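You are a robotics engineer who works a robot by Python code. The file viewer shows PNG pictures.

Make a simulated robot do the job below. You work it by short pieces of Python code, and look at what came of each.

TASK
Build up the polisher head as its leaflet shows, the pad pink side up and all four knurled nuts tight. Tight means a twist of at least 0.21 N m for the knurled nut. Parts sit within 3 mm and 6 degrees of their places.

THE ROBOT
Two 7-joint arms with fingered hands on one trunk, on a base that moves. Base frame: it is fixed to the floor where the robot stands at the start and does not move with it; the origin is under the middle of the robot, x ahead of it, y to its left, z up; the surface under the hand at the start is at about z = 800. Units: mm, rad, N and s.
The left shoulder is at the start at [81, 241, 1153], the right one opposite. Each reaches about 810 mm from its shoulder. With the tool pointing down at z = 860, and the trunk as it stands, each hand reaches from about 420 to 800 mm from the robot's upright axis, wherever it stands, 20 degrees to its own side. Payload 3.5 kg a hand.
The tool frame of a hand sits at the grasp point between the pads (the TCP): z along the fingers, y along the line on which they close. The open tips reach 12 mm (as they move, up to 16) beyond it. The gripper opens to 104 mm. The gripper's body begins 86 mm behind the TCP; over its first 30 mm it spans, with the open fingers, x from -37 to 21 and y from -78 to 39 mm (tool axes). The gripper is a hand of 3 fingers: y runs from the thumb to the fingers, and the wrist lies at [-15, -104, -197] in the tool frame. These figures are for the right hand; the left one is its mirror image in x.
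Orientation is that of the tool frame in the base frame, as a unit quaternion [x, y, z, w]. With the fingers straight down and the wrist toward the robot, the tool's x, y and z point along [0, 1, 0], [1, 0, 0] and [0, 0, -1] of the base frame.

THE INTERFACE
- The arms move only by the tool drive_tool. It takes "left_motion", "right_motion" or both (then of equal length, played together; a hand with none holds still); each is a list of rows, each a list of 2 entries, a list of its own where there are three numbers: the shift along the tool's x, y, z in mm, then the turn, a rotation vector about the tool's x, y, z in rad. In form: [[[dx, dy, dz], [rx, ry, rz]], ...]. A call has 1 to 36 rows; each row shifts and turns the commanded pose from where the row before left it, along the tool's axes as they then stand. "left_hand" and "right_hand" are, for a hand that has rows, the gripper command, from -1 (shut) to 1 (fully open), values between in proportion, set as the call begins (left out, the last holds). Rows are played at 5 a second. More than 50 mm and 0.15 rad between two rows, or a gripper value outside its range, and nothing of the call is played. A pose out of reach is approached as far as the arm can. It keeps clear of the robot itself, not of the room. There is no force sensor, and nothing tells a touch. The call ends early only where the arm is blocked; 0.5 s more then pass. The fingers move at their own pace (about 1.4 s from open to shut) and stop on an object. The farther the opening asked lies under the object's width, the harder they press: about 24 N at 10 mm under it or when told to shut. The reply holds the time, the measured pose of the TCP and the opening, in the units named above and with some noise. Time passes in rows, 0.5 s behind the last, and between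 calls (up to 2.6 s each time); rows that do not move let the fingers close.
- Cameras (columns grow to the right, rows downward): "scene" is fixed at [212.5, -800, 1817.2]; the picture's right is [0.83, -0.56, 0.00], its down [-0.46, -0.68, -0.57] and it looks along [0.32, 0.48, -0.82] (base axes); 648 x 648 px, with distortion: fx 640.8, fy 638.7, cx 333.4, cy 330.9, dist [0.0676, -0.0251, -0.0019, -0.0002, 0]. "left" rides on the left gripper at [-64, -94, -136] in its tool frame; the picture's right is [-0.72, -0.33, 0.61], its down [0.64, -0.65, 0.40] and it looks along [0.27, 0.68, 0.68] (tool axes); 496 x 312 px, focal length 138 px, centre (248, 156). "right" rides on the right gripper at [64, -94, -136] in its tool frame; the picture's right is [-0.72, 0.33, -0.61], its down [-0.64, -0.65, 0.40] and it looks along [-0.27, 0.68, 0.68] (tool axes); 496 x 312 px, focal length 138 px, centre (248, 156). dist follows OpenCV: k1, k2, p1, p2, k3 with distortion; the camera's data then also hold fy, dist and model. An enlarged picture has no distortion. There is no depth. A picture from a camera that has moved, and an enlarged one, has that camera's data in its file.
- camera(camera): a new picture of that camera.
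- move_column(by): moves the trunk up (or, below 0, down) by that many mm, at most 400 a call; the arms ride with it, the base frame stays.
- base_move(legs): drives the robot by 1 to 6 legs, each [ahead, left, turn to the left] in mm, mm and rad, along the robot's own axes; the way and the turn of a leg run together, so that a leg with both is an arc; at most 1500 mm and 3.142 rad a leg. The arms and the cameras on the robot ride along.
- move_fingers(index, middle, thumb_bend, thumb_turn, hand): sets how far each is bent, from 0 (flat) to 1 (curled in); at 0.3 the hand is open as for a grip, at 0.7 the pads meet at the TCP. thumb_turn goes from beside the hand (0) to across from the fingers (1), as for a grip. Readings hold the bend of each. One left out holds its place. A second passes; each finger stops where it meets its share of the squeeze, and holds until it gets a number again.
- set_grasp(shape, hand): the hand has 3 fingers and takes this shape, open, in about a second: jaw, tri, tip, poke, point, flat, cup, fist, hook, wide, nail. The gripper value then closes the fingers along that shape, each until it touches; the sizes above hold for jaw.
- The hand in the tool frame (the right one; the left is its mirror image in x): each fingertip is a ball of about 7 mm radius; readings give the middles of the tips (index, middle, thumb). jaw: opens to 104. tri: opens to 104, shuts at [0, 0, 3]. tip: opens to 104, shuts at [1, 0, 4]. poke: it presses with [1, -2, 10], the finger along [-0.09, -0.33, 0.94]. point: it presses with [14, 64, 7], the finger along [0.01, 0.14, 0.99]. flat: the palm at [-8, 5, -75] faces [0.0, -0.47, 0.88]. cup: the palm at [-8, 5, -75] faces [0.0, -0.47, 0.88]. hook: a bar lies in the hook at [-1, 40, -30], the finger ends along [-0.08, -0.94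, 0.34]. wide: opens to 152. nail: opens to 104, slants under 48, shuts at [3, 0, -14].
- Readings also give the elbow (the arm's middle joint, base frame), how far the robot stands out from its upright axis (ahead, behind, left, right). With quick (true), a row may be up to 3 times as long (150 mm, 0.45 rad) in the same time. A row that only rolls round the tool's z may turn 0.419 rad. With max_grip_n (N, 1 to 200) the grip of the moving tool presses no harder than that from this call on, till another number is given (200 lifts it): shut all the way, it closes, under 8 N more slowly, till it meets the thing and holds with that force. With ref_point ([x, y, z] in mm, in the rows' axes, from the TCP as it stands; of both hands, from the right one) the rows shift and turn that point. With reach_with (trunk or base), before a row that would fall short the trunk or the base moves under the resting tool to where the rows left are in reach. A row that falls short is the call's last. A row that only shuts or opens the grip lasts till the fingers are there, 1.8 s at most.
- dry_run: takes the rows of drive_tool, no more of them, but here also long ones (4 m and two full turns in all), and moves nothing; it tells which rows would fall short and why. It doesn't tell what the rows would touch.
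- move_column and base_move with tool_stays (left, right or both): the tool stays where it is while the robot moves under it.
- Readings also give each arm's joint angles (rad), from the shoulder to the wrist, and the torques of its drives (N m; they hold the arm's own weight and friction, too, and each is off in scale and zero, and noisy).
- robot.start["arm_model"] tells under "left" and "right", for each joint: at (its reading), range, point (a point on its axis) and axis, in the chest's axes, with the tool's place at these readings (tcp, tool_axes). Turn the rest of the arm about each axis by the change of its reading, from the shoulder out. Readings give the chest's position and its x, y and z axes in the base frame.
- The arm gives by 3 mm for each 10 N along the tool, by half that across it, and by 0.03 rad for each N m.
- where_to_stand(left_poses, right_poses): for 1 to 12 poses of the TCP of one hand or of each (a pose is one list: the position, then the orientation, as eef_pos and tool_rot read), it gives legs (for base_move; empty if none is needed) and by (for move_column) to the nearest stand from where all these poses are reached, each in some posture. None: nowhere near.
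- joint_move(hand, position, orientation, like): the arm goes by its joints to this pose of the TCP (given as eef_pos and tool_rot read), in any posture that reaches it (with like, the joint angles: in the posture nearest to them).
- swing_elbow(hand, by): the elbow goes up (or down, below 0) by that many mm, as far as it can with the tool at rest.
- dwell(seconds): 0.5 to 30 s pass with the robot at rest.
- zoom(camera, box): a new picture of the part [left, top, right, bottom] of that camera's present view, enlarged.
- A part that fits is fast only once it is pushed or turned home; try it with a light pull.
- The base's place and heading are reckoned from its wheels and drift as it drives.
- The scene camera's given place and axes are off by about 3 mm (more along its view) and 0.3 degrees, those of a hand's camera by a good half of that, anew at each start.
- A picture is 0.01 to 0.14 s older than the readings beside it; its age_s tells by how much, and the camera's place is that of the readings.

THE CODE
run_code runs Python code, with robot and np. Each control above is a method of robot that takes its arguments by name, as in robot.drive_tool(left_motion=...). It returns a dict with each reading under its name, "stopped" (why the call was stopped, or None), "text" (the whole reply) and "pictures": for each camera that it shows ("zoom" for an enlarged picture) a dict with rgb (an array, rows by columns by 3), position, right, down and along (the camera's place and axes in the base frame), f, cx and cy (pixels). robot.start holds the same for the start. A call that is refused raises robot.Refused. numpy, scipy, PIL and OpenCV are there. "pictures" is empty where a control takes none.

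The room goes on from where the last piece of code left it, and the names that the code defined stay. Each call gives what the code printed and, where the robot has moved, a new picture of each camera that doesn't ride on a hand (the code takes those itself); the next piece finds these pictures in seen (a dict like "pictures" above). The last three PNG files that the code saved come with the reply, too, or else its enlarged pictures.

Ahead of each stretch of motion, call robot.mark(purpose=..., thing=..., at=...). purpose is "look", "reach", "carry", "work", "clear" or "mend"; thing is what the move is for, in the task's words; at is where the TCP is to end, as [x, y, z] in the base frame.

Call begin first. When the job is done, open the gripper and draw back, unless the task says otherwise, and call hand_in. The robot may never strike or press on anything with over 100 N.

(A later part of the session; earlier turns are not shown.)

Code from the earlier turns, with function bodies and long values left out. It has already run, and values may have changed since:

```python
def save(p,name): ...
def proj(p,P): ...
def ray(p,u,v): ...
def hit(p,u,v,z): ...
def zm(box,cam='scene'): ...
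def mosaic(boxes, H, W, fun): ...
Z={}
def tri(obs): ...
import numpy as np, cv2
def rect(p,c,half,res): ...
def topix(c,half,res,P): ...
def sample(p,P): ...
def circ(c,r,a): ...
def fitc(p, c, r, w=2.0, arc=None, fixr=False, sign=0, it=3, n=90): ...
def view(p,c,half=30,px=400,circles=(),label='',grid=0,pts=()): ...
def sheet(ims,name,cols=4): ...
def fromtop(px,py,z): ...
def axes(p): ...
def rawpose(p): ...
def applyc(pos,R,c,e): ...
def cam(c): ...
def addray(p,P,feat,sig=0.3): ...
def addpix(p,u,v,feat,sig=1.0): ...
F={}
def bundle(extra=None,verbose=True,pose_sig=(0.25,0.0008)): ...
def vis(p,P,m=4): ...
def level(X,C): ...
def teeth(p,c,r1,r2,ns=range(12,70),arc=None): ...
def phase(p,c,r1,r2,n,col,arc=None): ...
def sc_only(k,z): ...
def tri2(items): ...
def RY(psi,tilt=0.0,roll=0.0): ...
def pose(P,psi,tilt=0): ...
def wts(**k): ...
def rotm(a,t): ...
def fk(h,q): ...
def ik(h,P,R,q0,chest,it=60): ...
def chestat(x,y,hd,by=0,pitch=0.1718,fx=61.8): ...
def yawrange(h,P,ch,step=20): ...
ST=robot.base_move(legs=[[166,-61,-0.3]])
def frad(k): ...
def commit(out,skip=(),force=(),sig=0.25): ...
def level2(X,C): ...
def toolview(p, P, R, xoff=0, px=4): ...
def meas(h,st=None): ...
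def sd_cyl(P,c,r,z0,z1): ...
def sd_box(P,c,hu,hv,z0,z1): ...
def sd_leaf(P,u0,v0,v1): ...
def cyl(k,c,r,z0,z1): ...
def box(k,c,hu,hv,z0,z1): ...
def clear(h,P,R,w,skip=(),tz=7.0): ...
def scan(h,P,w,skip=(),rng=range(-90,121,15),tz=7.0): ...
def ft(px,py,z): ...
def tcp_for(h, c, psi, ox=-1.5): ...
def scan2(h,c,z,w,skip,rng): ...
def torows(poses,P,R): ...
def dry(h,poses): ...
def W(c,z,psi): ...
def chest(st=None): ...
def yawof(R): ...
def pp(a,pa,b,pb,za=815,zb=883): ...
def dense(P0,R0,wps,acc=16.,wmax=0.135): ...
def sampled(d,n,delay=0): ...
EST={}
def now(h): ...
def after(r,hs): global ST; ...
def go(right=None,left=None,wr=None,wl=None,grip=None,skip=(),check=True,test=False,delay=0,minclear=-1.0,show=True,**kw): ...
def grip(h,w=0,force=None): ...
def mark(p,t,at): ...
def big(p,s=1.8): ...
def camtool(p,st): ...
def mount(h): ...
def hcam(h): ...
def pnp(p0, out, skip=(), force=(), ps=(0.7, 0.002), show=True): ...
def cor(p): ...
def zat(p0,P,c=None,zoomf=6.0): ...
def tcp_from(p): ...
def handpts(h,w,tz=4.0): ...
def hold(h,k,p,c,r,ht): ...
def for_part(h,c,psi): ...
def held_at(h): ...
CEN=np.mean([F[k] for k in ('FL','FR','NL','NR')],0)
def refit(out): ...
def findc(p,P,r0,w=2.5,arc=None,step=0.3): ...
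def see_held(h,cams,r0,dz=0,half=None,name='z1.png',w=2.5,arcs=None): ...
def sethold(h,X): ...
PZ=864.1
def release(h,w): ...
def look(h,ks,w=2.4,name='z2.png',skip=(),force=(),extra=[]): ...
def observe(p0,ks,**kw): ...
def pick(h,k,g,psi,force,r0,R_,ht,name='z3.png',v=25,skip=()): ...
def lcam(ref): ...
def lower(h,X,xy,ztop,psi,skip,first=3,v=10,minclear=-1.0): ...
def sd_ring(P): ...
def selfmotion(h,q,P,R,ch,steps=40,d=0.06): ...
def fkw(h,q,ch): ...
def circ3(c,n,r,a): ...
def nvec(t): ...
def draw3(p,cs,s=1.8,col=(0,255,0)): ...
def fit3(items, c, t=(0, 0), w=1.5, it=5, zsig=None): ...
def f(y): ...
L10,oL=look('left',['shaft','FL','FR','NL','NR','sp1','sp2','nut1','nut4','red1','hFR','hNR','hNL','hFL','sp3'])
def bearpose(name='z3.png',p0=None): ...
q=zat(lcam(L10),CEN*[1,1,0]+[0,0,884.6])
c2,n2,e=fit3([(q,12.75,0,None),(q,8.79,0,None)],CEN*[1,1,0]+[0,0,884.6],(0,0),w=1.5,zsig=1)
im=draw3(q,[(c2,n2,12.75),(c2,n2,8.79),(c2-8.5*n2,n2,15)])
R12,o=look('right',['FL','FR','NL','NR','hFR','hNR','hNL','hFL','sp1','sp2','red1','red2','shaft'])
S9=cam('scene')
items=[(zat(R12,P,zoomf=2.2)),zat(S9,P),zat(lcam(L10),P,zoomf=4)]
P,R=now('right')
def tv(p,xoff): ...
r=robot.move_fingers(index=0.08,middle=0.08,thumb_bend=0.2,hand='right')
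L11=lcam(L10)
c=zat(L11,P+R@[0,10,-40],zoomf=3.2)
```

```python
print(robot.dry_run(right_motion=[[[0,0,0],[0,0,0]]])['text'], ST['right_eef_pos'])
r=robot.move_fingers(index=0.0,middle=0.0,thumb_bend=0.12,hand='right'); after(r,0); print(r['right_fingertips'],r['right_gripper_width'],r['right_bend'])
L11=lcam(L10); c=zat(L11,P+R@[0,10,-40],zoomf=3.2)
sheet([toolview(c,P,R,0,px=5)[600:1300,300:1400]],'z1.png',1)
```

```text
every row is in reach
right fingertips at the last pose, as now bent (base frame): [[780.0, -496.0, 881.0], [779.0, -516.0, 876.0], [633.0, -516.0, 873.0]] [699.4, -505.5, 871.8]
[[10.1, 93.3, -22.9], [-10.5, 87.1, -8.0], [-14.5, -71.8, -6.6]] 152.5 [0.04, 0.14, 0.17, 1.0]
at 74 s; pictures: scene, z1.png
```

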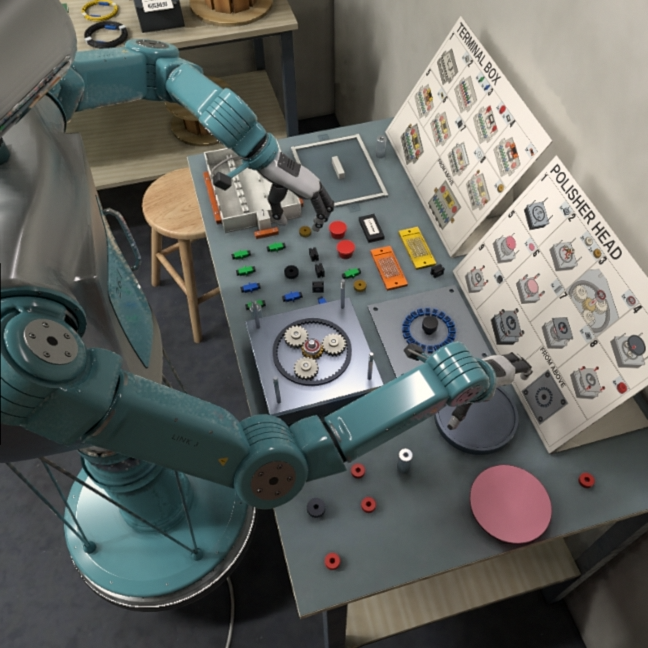

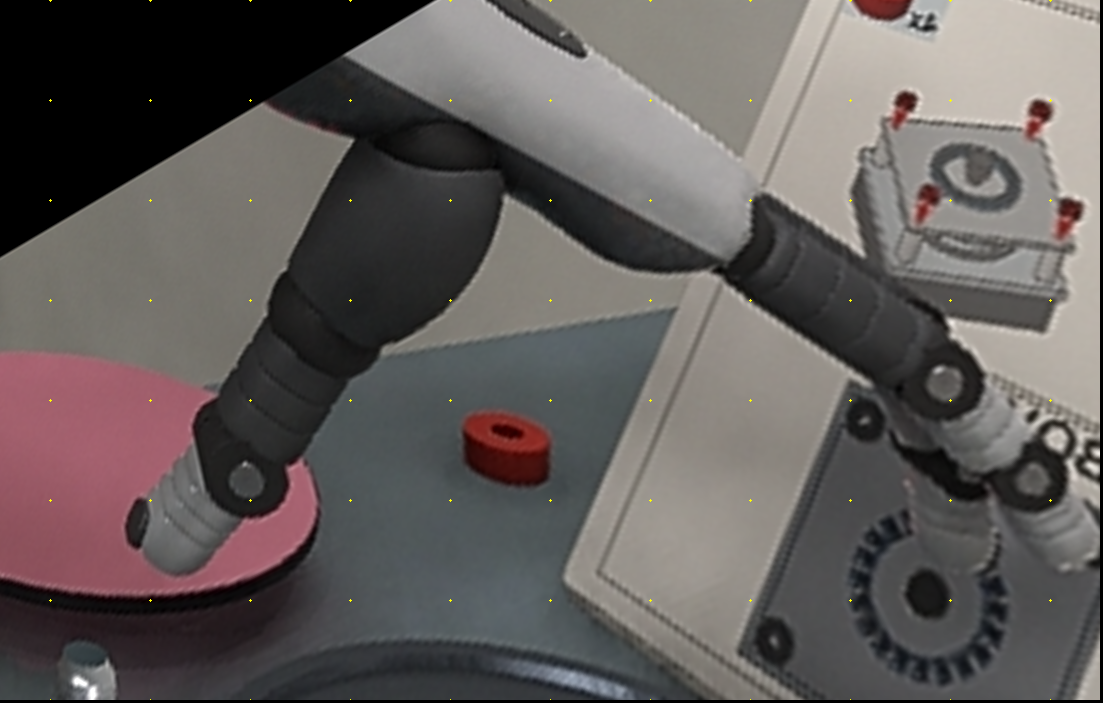

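```python
r=robot.set_grasp(shape='wide',hand='right'); after(r,0); print(r['right_fingertips'])
r=robot.move_fingers(thumb_bend=0.0,hand='right'); after(r,0); print(r['right_fingertips'],r['right_gripper_width'],r['right_bend'])
L11=lcam(L10); c=zat(L11,P+R@[0,10,-40],zoomf=3.2)
sheet([toolview(c,P,R,0,px=5)[600:1300,300:1400]],'z1.png',1)
R12,o=look('right',['hFR','hNL','hFL'],name=None)
Pp=F['platen']; pr=zat(R12,Pp,zoomf=2.2); ps=Z['Splaten']; cor(ps); pl=zat(L11,Pp,zoomf=4)
cp,n,e=fit3([(ps,70.6,0,(215,85)),(ps,65.6,0,None),(pl,70.6,0,(110,70)),(pr,70.6,0,(130,50)),(pr,65.6,0,(100,80))],Pp,(0,0),w=2.0,it=6); print(cp,n,e)
print([fitc(p,cp,r0,w=0.8,arc=arc) for p,r0,arc in ((ps,70.6,(215,85)),(ps,65.6,None),(pl,70.6,(110,70)),(pr,70.6,(130,50)))])
sheet([view(p,cp,85,560,circles=[(cp,70.6),(cp,65.6)]) for p in (ps,pl,pr)],'z2.png',3)
```

```text
[[6.8, 82.0, -14.0], [-10.9, 82.8, -13.1], [0.8, -84.2, -15.0]]
[[6.8, 82.0, -14.0], [-10.9, 82.8, -13.1], [-14.9, -77.9, -8.8]] 145.9 [0.14, 0.16, 0.0, 1.0]
pnp right [-0.17  0.68 -0.66] [-0.7 -1.4 -0. ] {'hFR': 0.14, 'hFL': 0.08}
tcp [ 698.5 -504.5  870.9] read [ 699.4 -505.5  871.8] yaw -0.1
[ 702.04720782 -505.84508918  819.36577032] [-0.0058304  -0.00459697  0.99997244] 0.04768041321620304
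[(array([ 702.27860135, -505.9046352 ,  819.36577032]), np.float64(70.92878565272282), 0.028969406569135242), (array([ 702.21562659, -505.91514267,  819.36577032]), np.float64(65.85411292023586), 0.03594401414877227), (array([ 702.34080397, -506.32702141,  819.36577032]), np.float64(70.9900872024122), 0.06285525997868659), (array([ 702.15897633, -506.13912663,  819.36577032]), np.float64(70.96149668495207), 0.049465882212313295)]
at 76 s; pictures: scene, z1.png, z2.png
```

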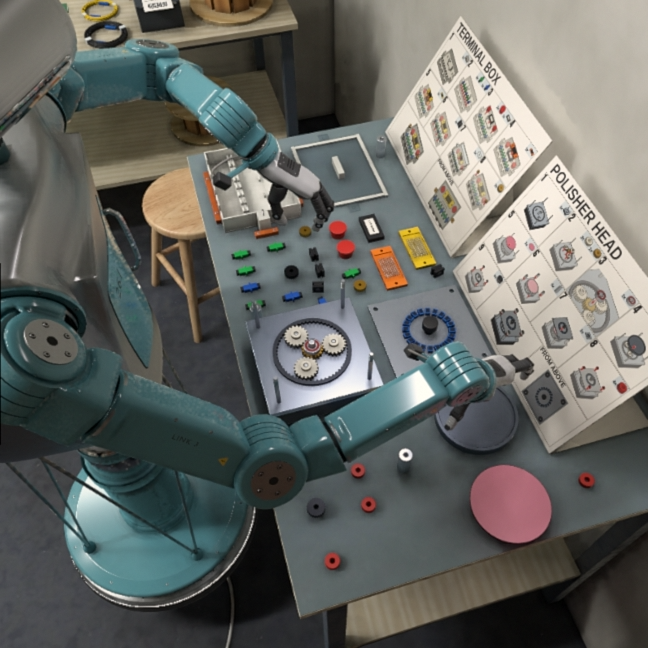

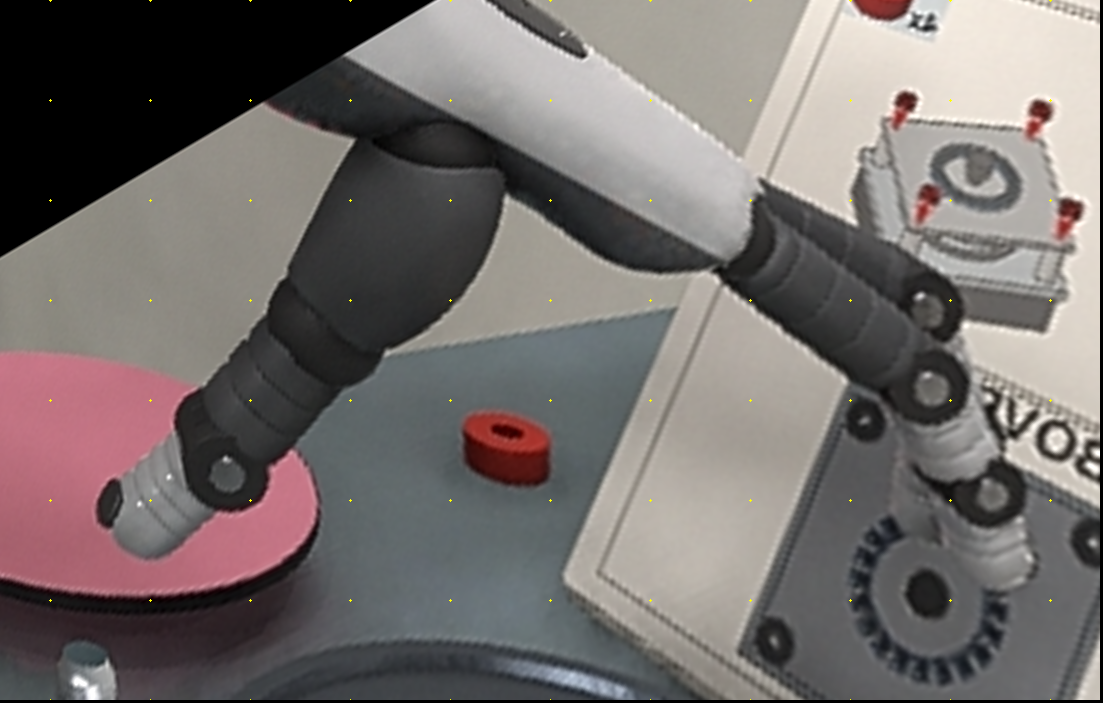

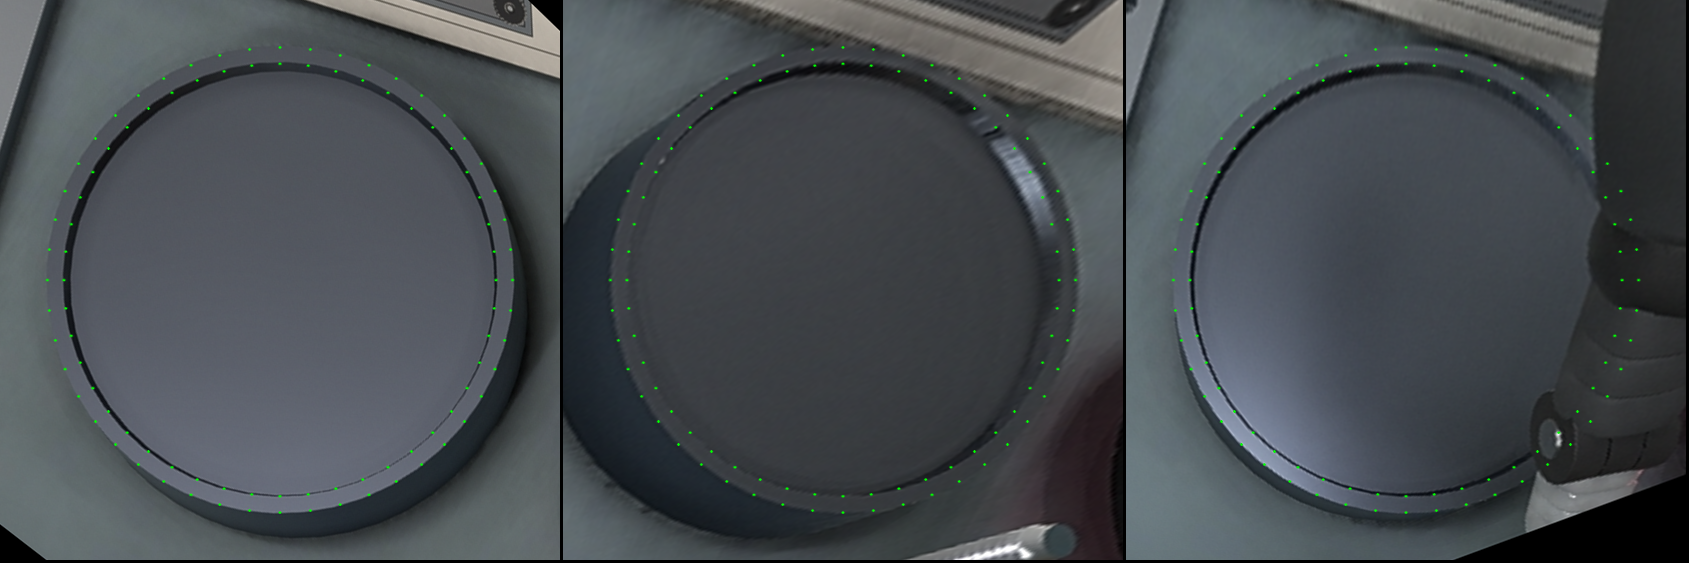

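```python
F['platen']=np.array([702.25,-506.05,819.4]); Rg=RY(0,5.7); tips=np.array(ST['right_fingertips']); tw=tips@Rg.T
fm=(tw[0]+tw[1])/2; d=(fm-tw[2])*[1,1,0]; d/=np.linalg.norm(d)
g=F['platen']*[1,1,0]+79.2*d+[0,0,810.8]-fm; print(g,(g+tw).round(1),np.linalg.norm((g+tw-F['platen'])[:,:2],axis=1))
mark('reach','platen',g)
go(right=[(g+[0,0,28],Rg,25,10),(g+[0,0,14],Rg,10,0)],check=False)
R12,o=look('right',['hFR','hNL','hFL'],name=None); P,R=now('right'); tw=P+np.array(ST['right_fingertips'])@R.T
pr=zat(R12,Pp,zoomf=2.2); c,r,e=fitc(pr,F['platen'],71,w=2,arc=(130,60),fixr=True); print(c,e)
print(tw.round(1),np.linalg.norm((tw-c)[:,:2],axis=1),P-g)
L11=lcam(L10); sheet([big(zat(L11,tw[2])),big(zat(L11,tw[0])),big(zat(R12,tw[2],zoomf=4)),big(zat(R12,tw[0],zoomf=6))],'z1.png',2)
```

```text
[ 697.85737773 -497.65884504  805.50094441] [[ 780.8 -490.9  811.3]
 [ 781.5 -508.6  810.3]
 [ 621.2 -512.6  822. ]] [80.04710019 79.33874484 81.29442193]
right at [ 698.5 -499.2  819.2] err [ 0.6 -1.5 -0.3] [-0.17 -0.03 -0.07] w 144.5 stopped None
pnp right [-0.22  0.25  0.3 ] [ 1.  -0.7  0.1] {'hFR': 0.03, 'hFL': 0.06}
tcp [ 698.6 -498.6  819. ] read [ 698.5 -499.2  819.2] yaw -0.0
[ 702.78146872 -505.992598    819.4       ] 0.04874717655270418
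[[ 781.5 -491.9  824.9]
 [ 782.3 -509.6  823.9]
 [ 624.3 -519.2  835.6]] [80.02380488 79.54974434 79.55919808] [ 0.71177601 -0.98252658 13.51282155]
at 77 s; pictures: scene, z1.png
```

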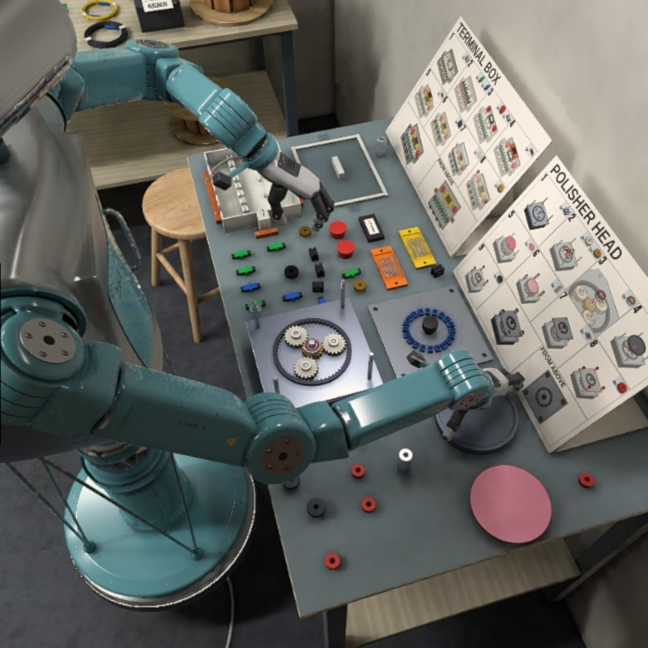

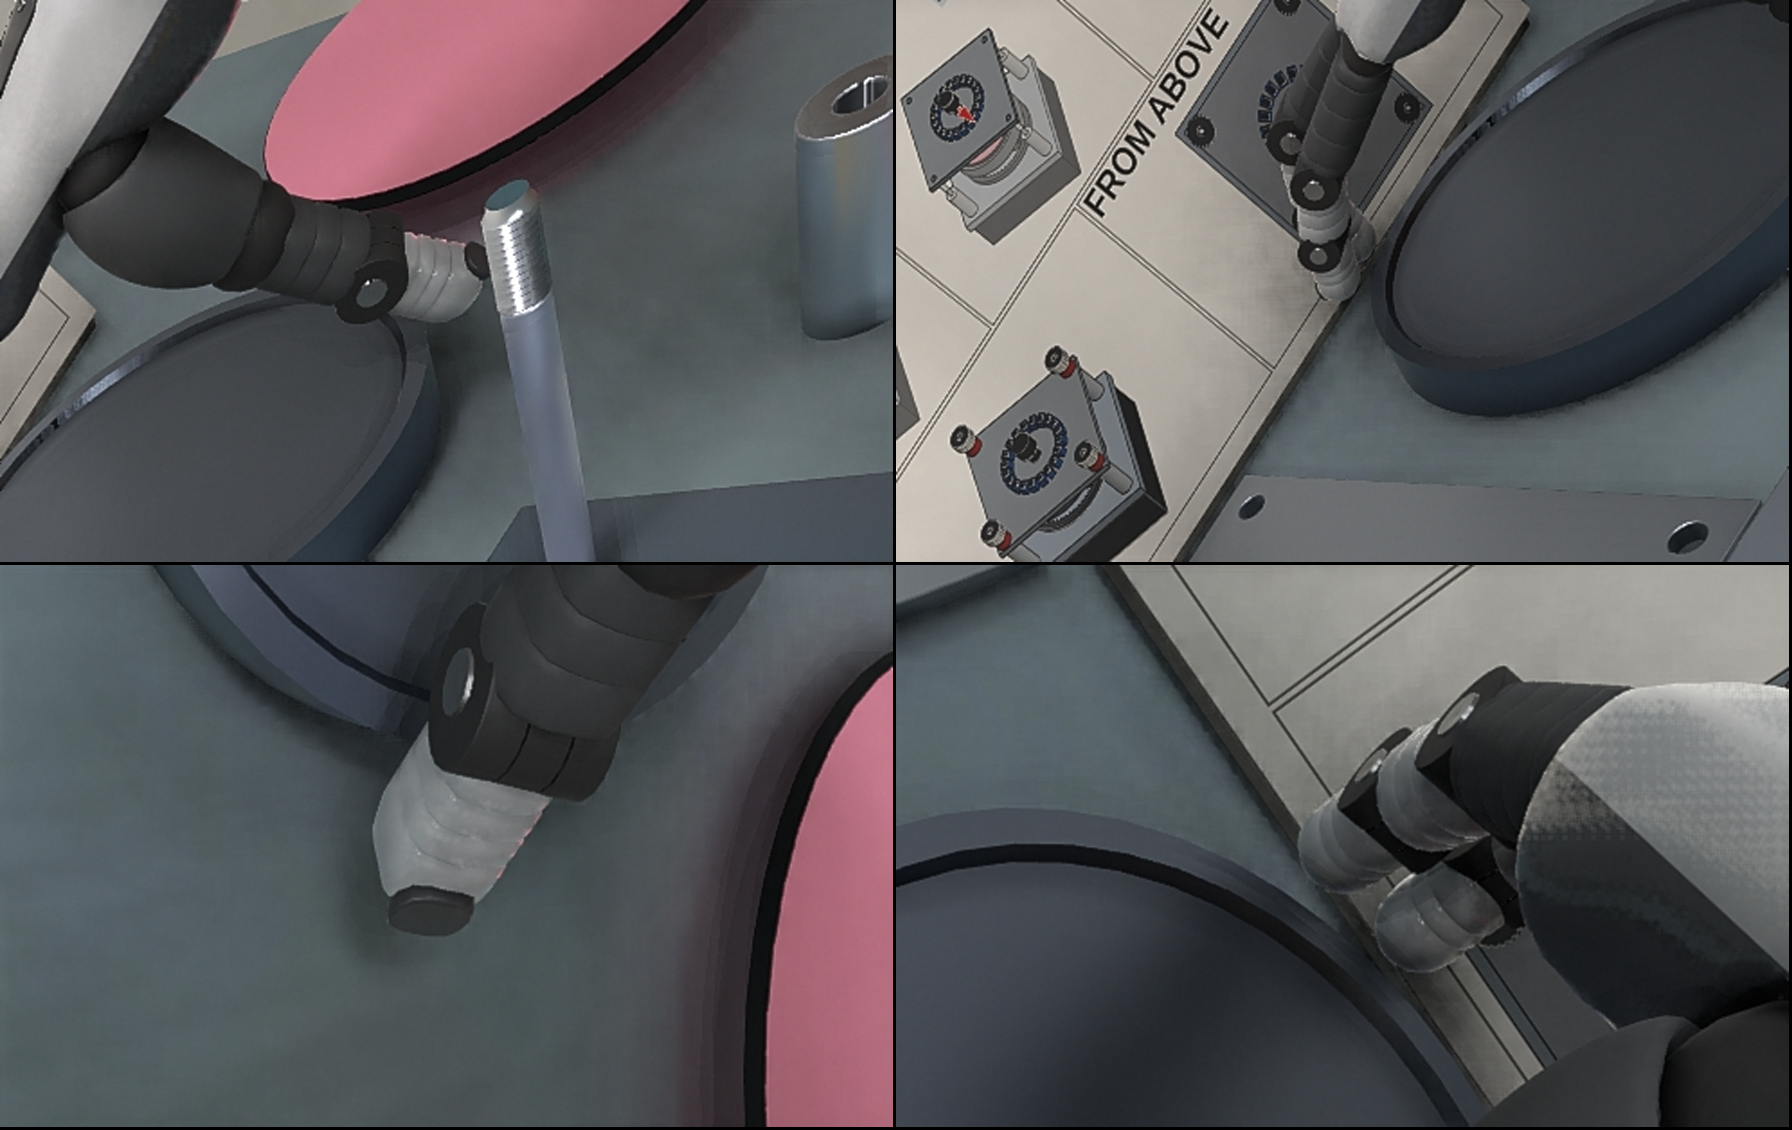

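```python
tips=np.array(ST['right_fingertips']); print(tips); t2=tips.copy(); t2[2,0]=-17.5; tw=t2@Rg.T
fm=(tw[0]+tw[1])/2; d=(fm-tw[2])*[1,1,0]; d/=np.linalg.norm(d)
g=c*[1,1,0]+78.3*d+[0,0,810.5]-fm; print(g)
mark('reach','platen',g)
go(right=[(g,Rg,6)],check=False,grip=200); print(ST['right_fingertips'])
r=robot.move_fingers(thumb_bend=0.35,hand='right'); after(r,0); print(r['right_fingertips'],r['right_gripper_width'],r['right_bend'],r['right_eef_pos'],r['right_joint torques'])
def platenpose(guess,name='z1.png',ks=['hFR','hNL','hFL'],arcL=(110,70),Lref=None):
    R12,o=look('right',ks,name=None); P,R=now('right'); L11=lcam(Lref or L10)
    pr=zat(R12,guess,zoomf=2.0); pl=zat(L11,guess,zoomf=3.5)
    cp,n,e=fit3([(pl,71,0,arcL),(pr,71,0,(130,50)),(pr,65.85,0,(100,80))],guess,(0,0),w=3.0,it=8); print(cp.round(2),n.round(4),'tilt %.2f e %.2f'%(np.degrees(np.arccos(n[2])),e),'in tool',(R.T@(cp-P)).round(2))
    tw=P+np.array(ST['right_fingertips'])@R.T; q=tw-cp; print('tips h',(q@n).round(1),'r',np.linalg.norm(q-np.outer(q@n,n),axis=1).round(1))
    sheet([draw3(pr,[(cp,n,71),(cp,n,65.85)]),draw3(pl,[(cp,n,71),(cp,n,65.85),(cp-20*n,n,71)]),big(zat(L11,tw[2])),big(zat(R12,tw[2],zoomf=4))],name,2)
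    return cp,n
cp,n=platenpose(c)
```

```text
[[  6.8  82.  -14. ]
 [-10.9  82.8 -13.1]
 [-20.6 -75.5  -9.2]]
[ 697.36931848 -496.30089751  805.20094441]
right at [ 697.9 -497.2  806. ] err [ 0.5 -0.9  0.8] [-0.17 -0.03 -0.07] w 144.6 stopped None
[[6.8, 82.0, -14.0], [-10.9, 82.8, -13.1], [-20.1, -75.0, -10.6]]
[[6.8, 82.0, -14.0], [-10.9, 82.8, -13.1], [-19.6, -71.6, -7.9]] 142.0 [0.14, 0.16, 0.14, 1.0] [697.8, -497.7, 807.1] [19.55, -0.3, 2.18, 2.63, 0.5, 1.29, 0.18]
pnp right [-0.06 -0.17 -0.1 ] [-0.4  0.1 -0. ] {'hFR': 0.02}
tcp [ 697.6 -496.4  806.3] read [ 697.8 -497.7  807.1] yaw -0.2
[ 704.12 -505.61  820.03] [0.0034 0.0069 1.    ] tilt 0.44 e 0.03 in tool [ -9.3    5.06 -14.28]
tips h [-8.2 -9.2  1.6] r [78.2 77.2 77.6]
at 79 s; pictures: scene, z1.png
```

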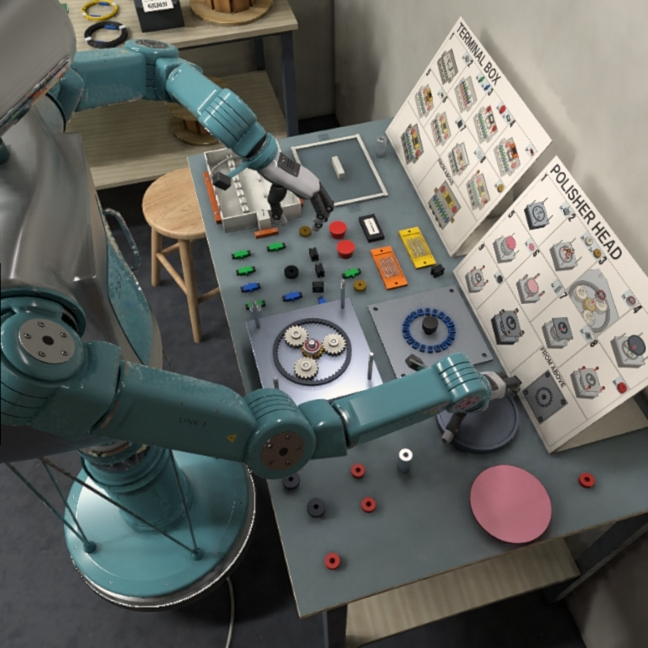

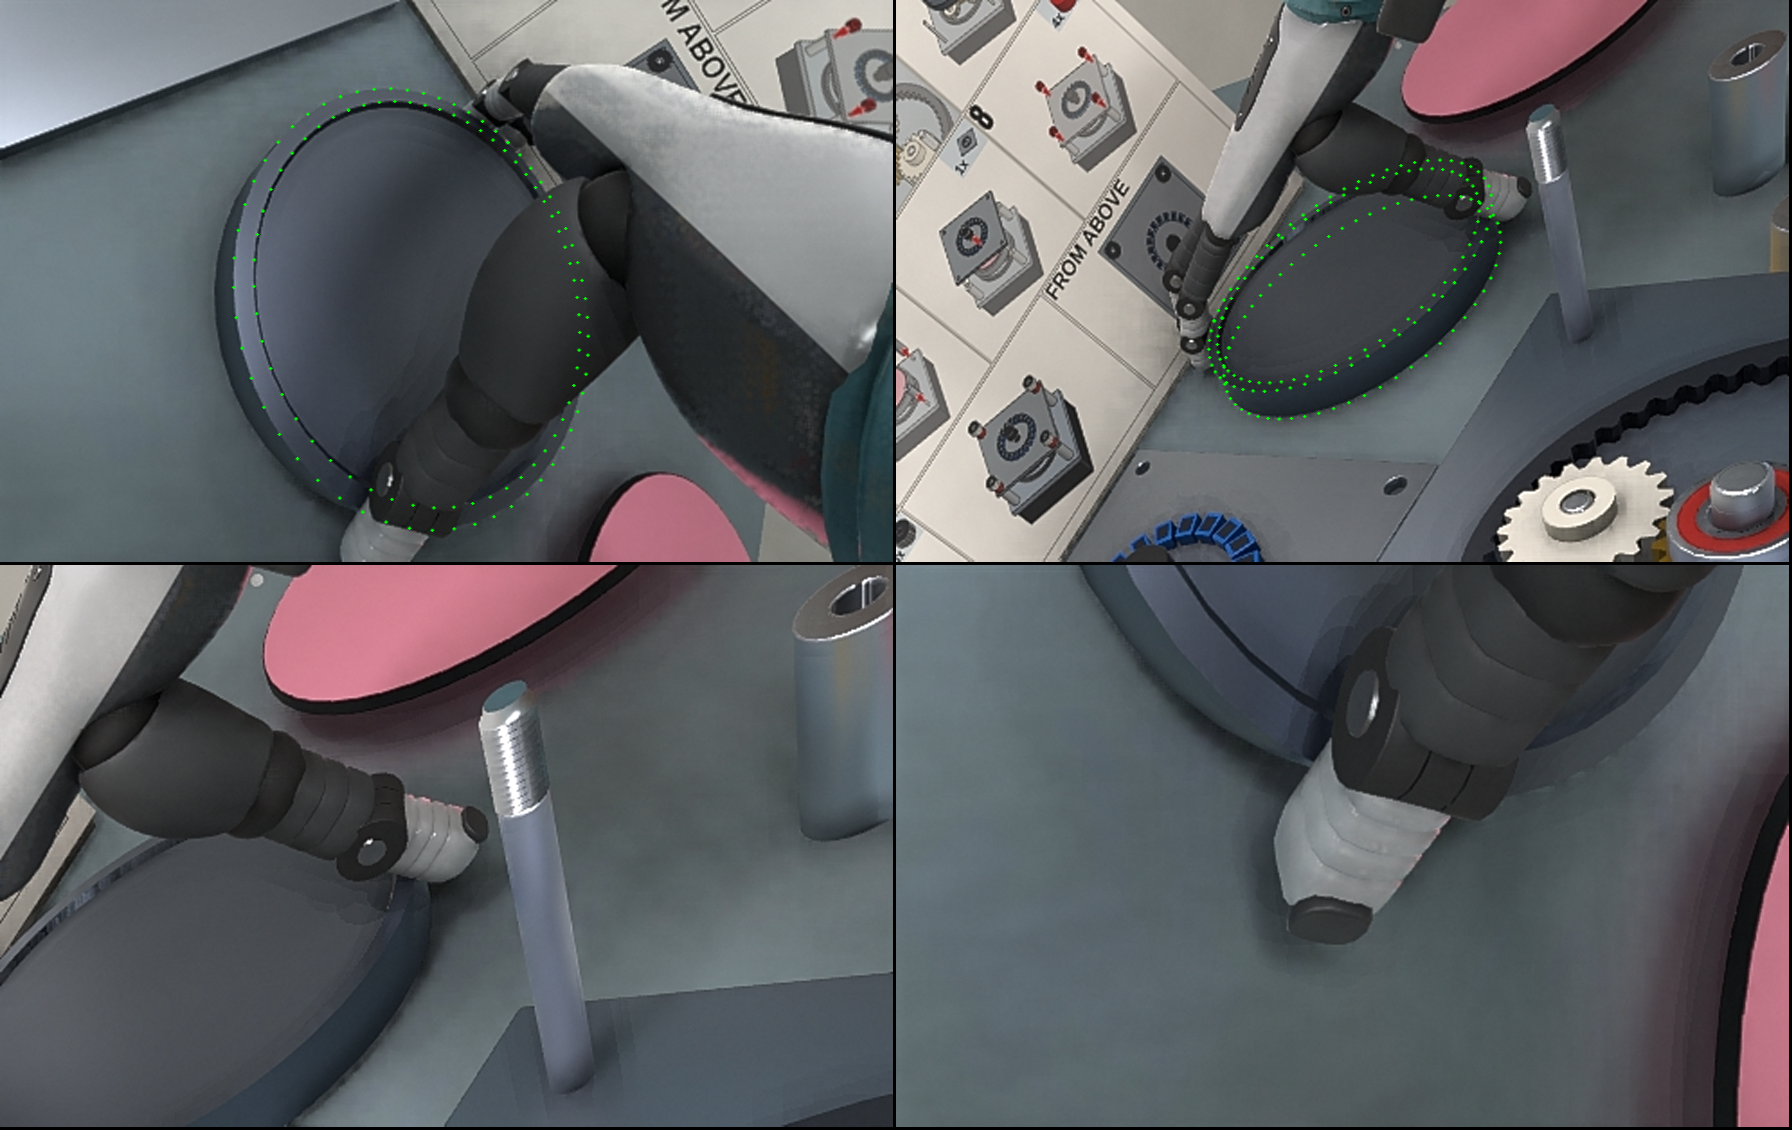

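```python
P,R=now('right'); mark('carry','platen',P+[0,0,10])
go(right=[(P+[0,0,10],R,4)],check=False); print(ST['right_fingertips'],ST['right_joint torques'])
cp,n=platenpose(cp+[0,0,6])
```

```text
right at [ 698.7 -497.1  815.5] err [ 1.1 -0.7 -0.8] [ 0.26 -0.13  0.02] w 138.5 stopped None
[[6.8, 82.0, -14.0], [-10.9, 82.8, -13.1], [-19.1, -68.9, -5.9]] [20.36, 1.42, 2.82, 2.59, 0.29, 0.73, 0.02]
pnp right [ 0.07 -0.87  0.23] [-0.6  1.2  0.8] {'hFR': 0.09, 'hFL': 0.04}
tcp [ 698.5 -496.6  815.4] read [ 698.7 -497.1  815.5] yaw -0.1
[ 700.86 -505.11  832.72] [0.0406 0.1024 0.9939] tilt 6.33 e 0.08 in tool [ -8.52   0.53 -17.49]
tips h [-7.1 -9.9 -8.1] r [82.7 81.8 70.7]
at 80 s; pictures: scene, z1.png
```

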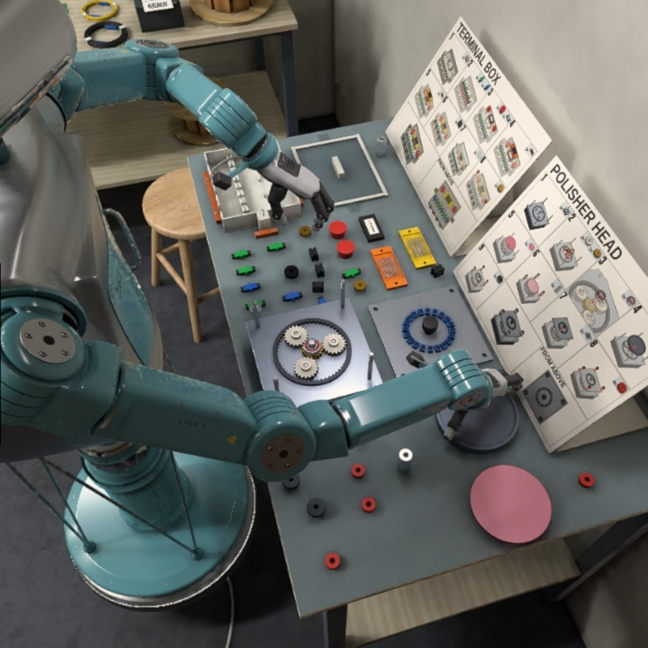

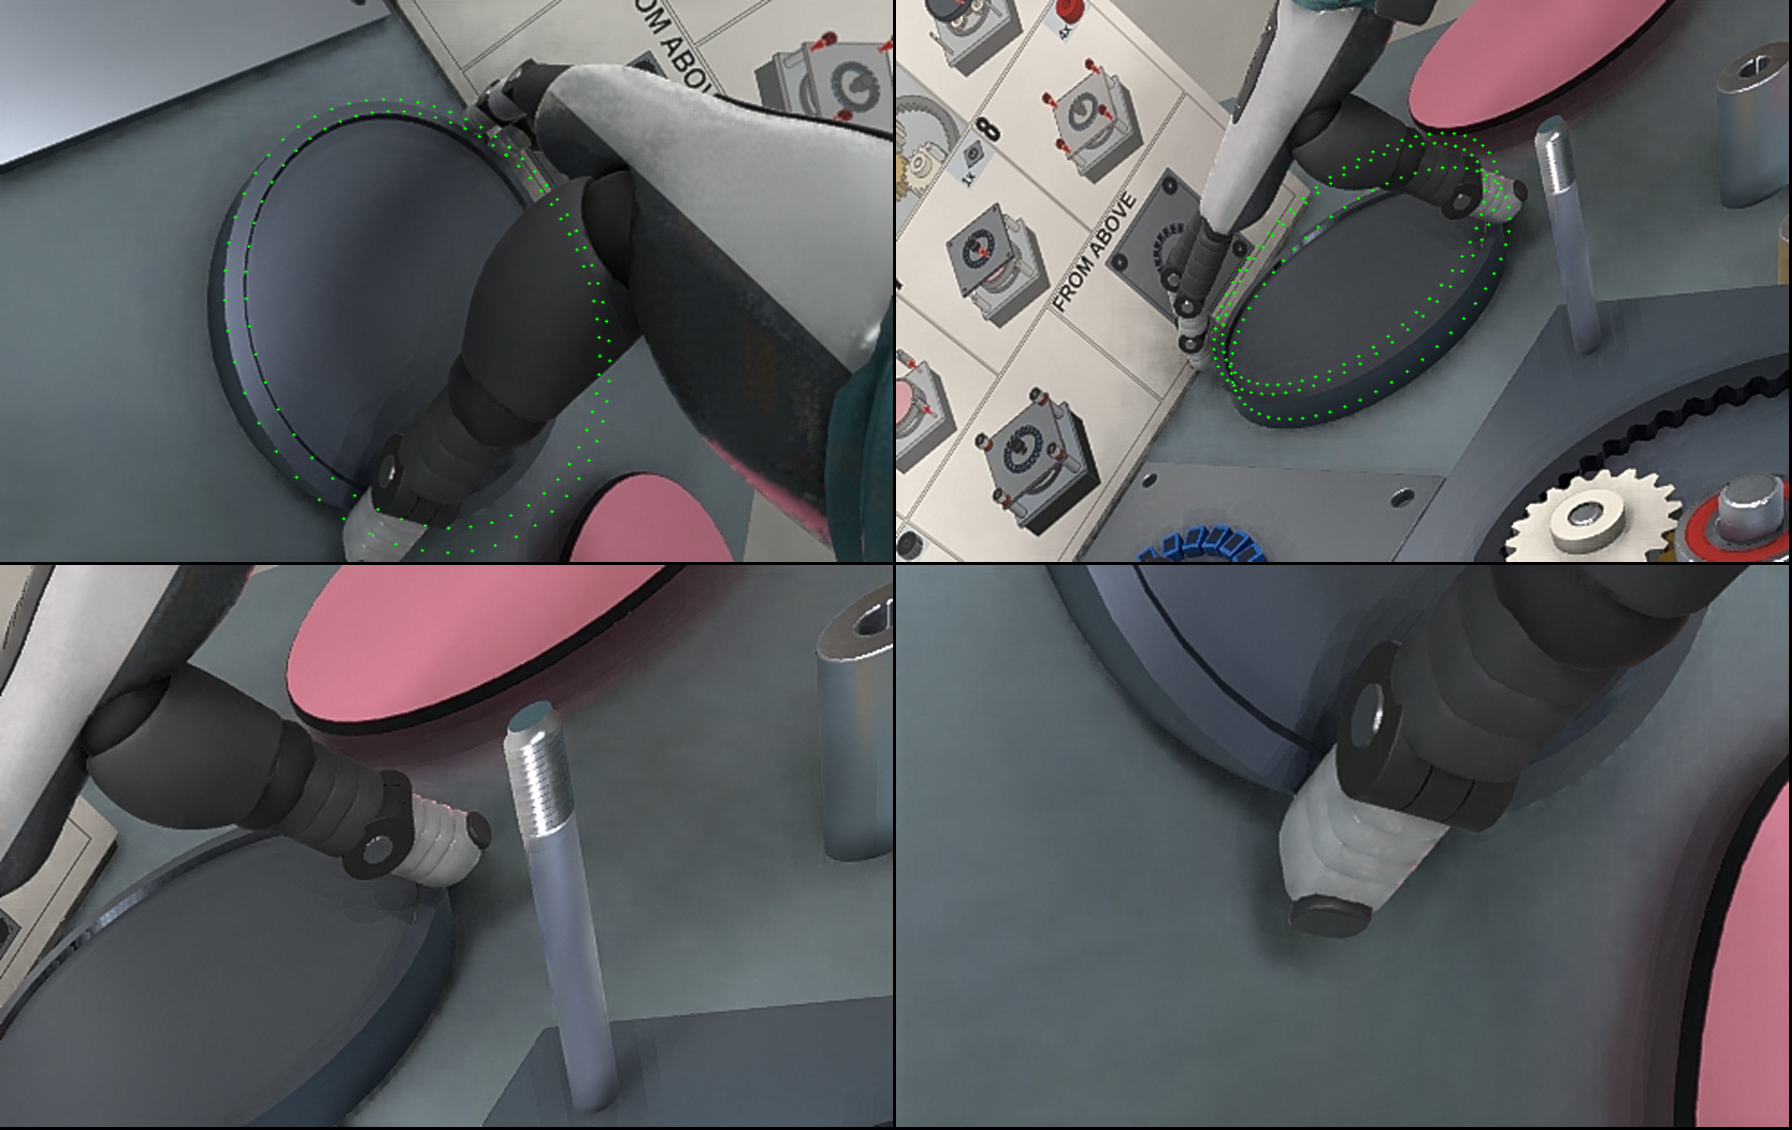

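```python
def score3(items,c,n):
    s=0
    for p,r,dz,arc in items:
        a=np.linspace(0,2*np.pi,90,endpoint=False) if arc is None else np.radians(np.linspace(arc[0]-arc[1],arc[0]+arc[1],70))
        s+=np.sqrt(np.linalg.norm(sample(p,circ3(c+dz*n,n,r-.5,a))-sample(p,circ3(c+dz*n,n,r+.5,a)),axis=1)).mean()
    return s
def gfit(items,starts,w=2.0):
    res=[]
    for c,t in starts:
        try: c,n,e=fit3(items,np.array(c,float),t,w=w,it=5); res.append((score3(items,c,n),c,n,e))
        except Exception as ex: pass
    res.sort(key=lambda r:-r[0]); return res[0][1:]
def platenpose(guess,name='z1.png',ks=['hFR','hNL','hFL'],arcL=110,arcR=130,dzs=(-3,0,3),ts=((0,0),(-0.04,0)),useS=False):
    R12,o=look('right',ks,name=None); P,R=now('right'); L11=lcam(L10)
    pr=zat(R12,guess,zoomf=2.0); pl=zat(L11,guess,zoomf=3.5 if guess[1]<-400 else 2)
    items=[(pl,71,0,(arcL,70)),(pl,71,-20,(arcL,60)),(pr,71,0,(arcR,45)),(pr,65.85,0,(arcR-30,75))]
    cp,n,e=gfit(items,[(guess+[0,0,dz],t) for dz in dzs for t in ts]); print(cp.round(2),n.round(4),'tilt %.2f e %.2f'%(np.degrees(np.arccos(n[2])),e),'in tool',(R.T@(cp-P)).round(2))
    tw=P+np.array(ST['right_fingertips'])@R.T; q=tw-cp; print('tips h',(q@n).round(1),'r',np.linalg.norm(q-np.outer(q@n,n),axis=1).round(1))
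    sheet([draw3(pr,[(cp,n,71),(cp,n,65.85)]),draw3(pl,[(cp,n,71),(cp,n,65.85),(cp-20*n,n,71)])],name,2)
    return cp,n
cp,n=platenpose(np.array([704.5,-505.6,825.]))
```

```text
pnp right [ 0.07 -0.87  0.22] [-0.6  1.2  0.8] {'hFR': 0.09, 'hFL': 0.04}
tcp [ 698.5 -496.7  815.4] read [ 698.7 -497.1  815.5] yaw -0.1
[ 703.8  -505.56  822.22] [-0.0011  0.0262  0.9997] tilt 1.50 e 0.06 in tool [-8.9   4.54 -7.35]
tips h [-1.2 -2.6  6.1] r [79.3 78.4 73.9]
at 80 s; pictures: z1.png
```

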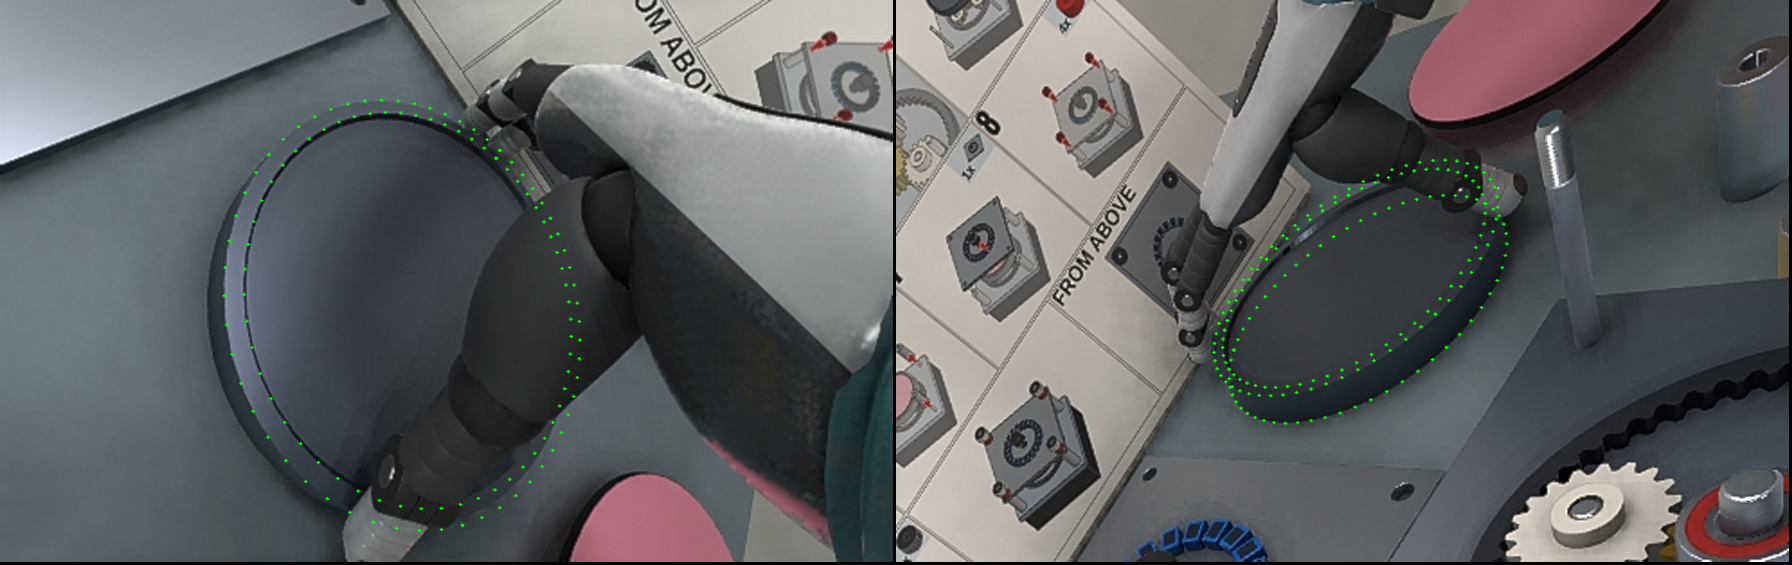

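```python
def chest_by(by):
    k=min(by,210); return chestat(156.1,-86.5,-0.302,by,0.1718-0.000816*k,61.8-0.282*k)
def duo(c,phi,rho,dist=74.0):
    # c: platen axis at contact height
    out={}
    for h,s in (('right',1),('left',-1)):
        R=RY(phi,0,s*rho); inw=s*RY(phi)[:,0]
        out[h]=(np.array(c,float)-inw*dist-R@np.array([s*0.7,0,3.2]),R)
    return out
qr=np.array(ST['right_joint angles']); ql=np.array(ST['left_joint angles']); print(qr,ql)
def evalik(h,P,R,by):
    q=qr if h=='right' else ql
    seeds=[q,np.array([0.5,0.6,-0.3,2.0,0.5,-1.4,0.2]) if h=='right' else np.array([1.3,0.3,-1.0,1.0,0.3,-1.3,1.0])]
    r=min((ik(h,P,R,s,chest_by(by)) for s in seeds),key=lambda r:(r[1]>1.5,r[1] if r[1]>1.5 else -r[2]))
    return ('%.2f'%r[2] if r[1]<1.5 else 'X%.0f'%r[1])+'/e%.1f'%r[0][3]
for rho in (25,40):
  for phi in (-32,-17,-2):
    print('rho',rho,'phi',phi)
    for by in (-100,-50,0,50,100):
        s=''
        for nm,c in (('pick',[703.8,-505.6,811]),('lift',[703.8,-505.6,960]),('over',[*CEN[:2],965]),('place',[*CEN[:2],896])):
            d=duo(c,phi,rho); s+=' %s R %s L %s |'%(nm,evalik('right',*d['right'],by),evalik('left',*d['left'],by))
        print('  ',by,s)
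```

```text
[ 0.908  0.23  -0.442  0.812  0.562 -0.998 -0.185] [ 1.033  0.815 -1.091  2.271  0.73  -1.415  0.892]
rho 25 phi -32
   -100  pick R 0.59/e1.7 L 0.17/e0.7 | lift R 0.34/e1.7 L 0.15/e0.7 | over R X158/e2.5 L 0.15/e2.4 | place R X232/e2.5 L 0.09/e2.4 |
   -50  pick R 0.72/e1.6 L 0.02/e0.3 | lift R 0.43/e1.7 L 0.12/e0.6 | over R X182/e2.5 L 0.15/e2.4 | place R X196/e2.5 L 0.14/e2.4 |
   0  pick R 0.87/e1.4 L X40/e0.4 | lift R 0.53/e1.6 L X3/e0.3 | over R X162/e2.5 L 0.19/e2.3 | place R X116/e2.5 L 0.23/e2.3 |
   50  pick R 0.82/e1.2 L X61/e0.3 | lift R 0.64/e1.5 L X49/e0.1 | over R X98/e2.5 L 0.27/e2.2 | place R X22/e2.5 L 0.35/e2.2 |
   100  pick R 0.76/e1.0 L X123/e0.4 | lift R 0.79/e1.4 L X72/e0.3 | over R X16/e2.5 L 0.38/e2.1 | place R 0.15/e2.4 L 0.50/e2.0 |
rho 25 phi -17
   -100  pick R 0.63/e1.5 L 0.22/e1.0 | lift R 0.40/e1.4 L 0.21/e1.0 | over R X79/e2.5 L 0.03/e2.5 | place R X130/e2.5 L X28/e2.5 |
   -50  pick R 0.75/e1.3 L 0.17/e0.8 | lift R 0.48/e1.4 L 0.20/e1.0 | over R X87/e2.5 L 0.03/e2.5 | place R X92/e2.5 L 0.02/e2.5 |
   0  pick R 0.87/e1.1 L 0.05/e0.5 | lift R 0.57/e1.3 L 0.17/e0.8 | over R X61/e2.5 L 0.06/e2.5 | place R X27/e2.5 L 0.11/e2.4 |
   50  pick R 0.82/e0.9 L X85/e0.4 | lift R 0.69/e1.2 L 0.11/e0.6 | over R X8/e2.5 L 0.13/e2.4 | place R 0.11/e2.4 L 0.23/e2.3 |
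   100  pick R X2/e0.2 L X76/e0.3 | lift R 0.81/e1.0 L X31/e0.3 | over R 0.13/e2.4 L 0.24/e2.3 | place R 0.27/e2.2 L 0.38/e2.1 |
rho 25 phi -2
   -100  pick R 0.61/e1.1 L 0.18/e1.1 | lift R 0.39/e1.1 L 0.16/e1.1 | over R 0.06/e2.5 L X8/e2.5 | place R X9/e2.5 L X45/e2.5 |
   -50  pick R 0.71/e0.9 L 0.14/e1.0 | lift R 0.47/e1.0 L 0.16/e1.1 | over R 0.07/e2.4 L X19/e2.5 | place R 0.06/e2.5 L X21/e2.5 |
   0  pick R 0.57/e0.6 L 0.07/e0.7 | lift R 0.56/e0.9 L 0.14/e1.0 | over R 0.11/e2.4 L X3/e2.5 | place R 0.16/e2.4 L 0.07/e2.4 |
   50  pick R X26/e0.4 L X79/e0.3 | lift R 0.67/e0.7 L 0.10/e0.8 | over R 0.19/e2.3 L 0.08/e2.4 | place R 0.28/e2.2 L 0.18/e2.3 |
   100  pick R X56/e0.3 L X51/e0.5 | lift R X2/e0.2 L 0.02/e0.6 | over R 0.30/e2.2 L 0.19/e2.3 | place R 0.43/e2.1 L 0.33/e2.2 |
rho 40 phi -32
   -100  pick R 0.73/e1.7 L 0.26/e0.8 | lift R 0.47/e1.7 L 0.26/e0.9 | over R X249/e2.5 L 0.09/e2.4 | place R X284/e2.5 L 0.07/e2.4 |
   -50  pick R 0.85/e1.5 L 0.11/e0.4 | lift R 0.55/e1.7 L 0.23/e0.7 | over R X243/e2.5 L 0.12/e2.4 | place R X216/e2.5 L 0.15/e2.4 |
   0  pick R 0.86/e1.3 L X63/e0.1 | lift R 0.65/e1.6 L 0.15/e0.5 | over R X190/e2.5 L 0.19/e2.3 | place R X114/e2.5 L 0.26/e2.3 |
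   50  pick R 0.82/e1.1 L X70/e0.4 | lift R 0.77/e1.5 L X21/e0.1 | over R X105/e2.5 L 0.29/e2.2 | place R 0.02/e2.5 L 0.40/e2.1 |
   100  pick R 0.72/e0.8 L X137/e0.2 | lift R 0.86/e1.3 L X45/e0.2 | over R 0.02/e2.5 L 0.42/e2.1 | place R 0.20/e2.3 L 0.57/e1.9 |
rho 40 phi -17
   -100  pick R 0.68/e1.3 L 0.33/e1.2 | lift R 0.47/e1.4 L 0.32/e1.2 | over R X100/e2.5 L X65/e2.5 | place R X120/e2.5 L X87/e2.5 |
   -50  pick R 0.78/e1.2 L 0.29/e1.0 | lift R 0.54/e1.3 L 0.31/e1.1 | over R X87/e2.5 L X54/e2.5 | place R X64/e2.5 L X34/e2.5 |
   0  pick R 0.87/e0.9 L 0.20/e0.7 | lift R 0.62/e1.2 L 0.29/e1.0 | over R X43/e2.5 L X13/e2.5 | place R 0.04/e2.5 L 0.09/e2.4 |
   50  pick R 0.41/e0.4 L X23/e0.3 | lift R 0.72/e1.0 L 0.25/e0.9 | over R 0.06/e2.5 L 0.10/e2.4 | place R 0.19/e2.3 L 0.23/e2.3 |
   100  pick R X36/e0.4 L X56/e0.2 | lift R 0.78/e0.8 L 0.14/e0.5 | over R 0.20/e2.3 L 0.23/e2.3 | place R 0.36/e2.2 L 0.40/e2.1 |
rho 40 phi -2
   -100  pick R 0.57/e0.8 L 0.29/e1.3 | lift R 0.39/e0.9 L 0.28/e1.4 | over R 0.09/e2.4 L X116/e2.5 | place R 0.07/e2.4 L X142/e2.5 |
   -50  pick R 0.43/e0.5 L 0.26/e1.2 | lift R 0.46/e0.8 L 0.28/e1.3 | over R 0.12/e2.4 L X115/e2.5 | place R 0.15/e2.4 L X94/e2.5 |
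   0  pick R X29/e0.2 L 0.21/e0.9 | lift R 0.53/e0.6 L 0.27/e1.2 | over R 0.19/e2.3 L X78/e2.5 | place R 0.26/e2.3 L X18/e2.5 |
   50  pick R X59/e0.4 L 0.09/e0.5 | lift R X14/e0.1 L 0.24/e1.1 | over R 0.29/e2.2 L X13/e2.5 | place R 0.40/e2.1 L 0.14/e2.4 |
   100  pick R X97/e0.4 L X56/e0.4 | lift R X39/e0.4 L 0.19/e0.9 | over R 0.42/e2.1 L 0.13/e2.4 | place R 0.57/e1.9 L 0.30/e2.2 |
at 80 s; pictures: none, as the robot has not moved
```

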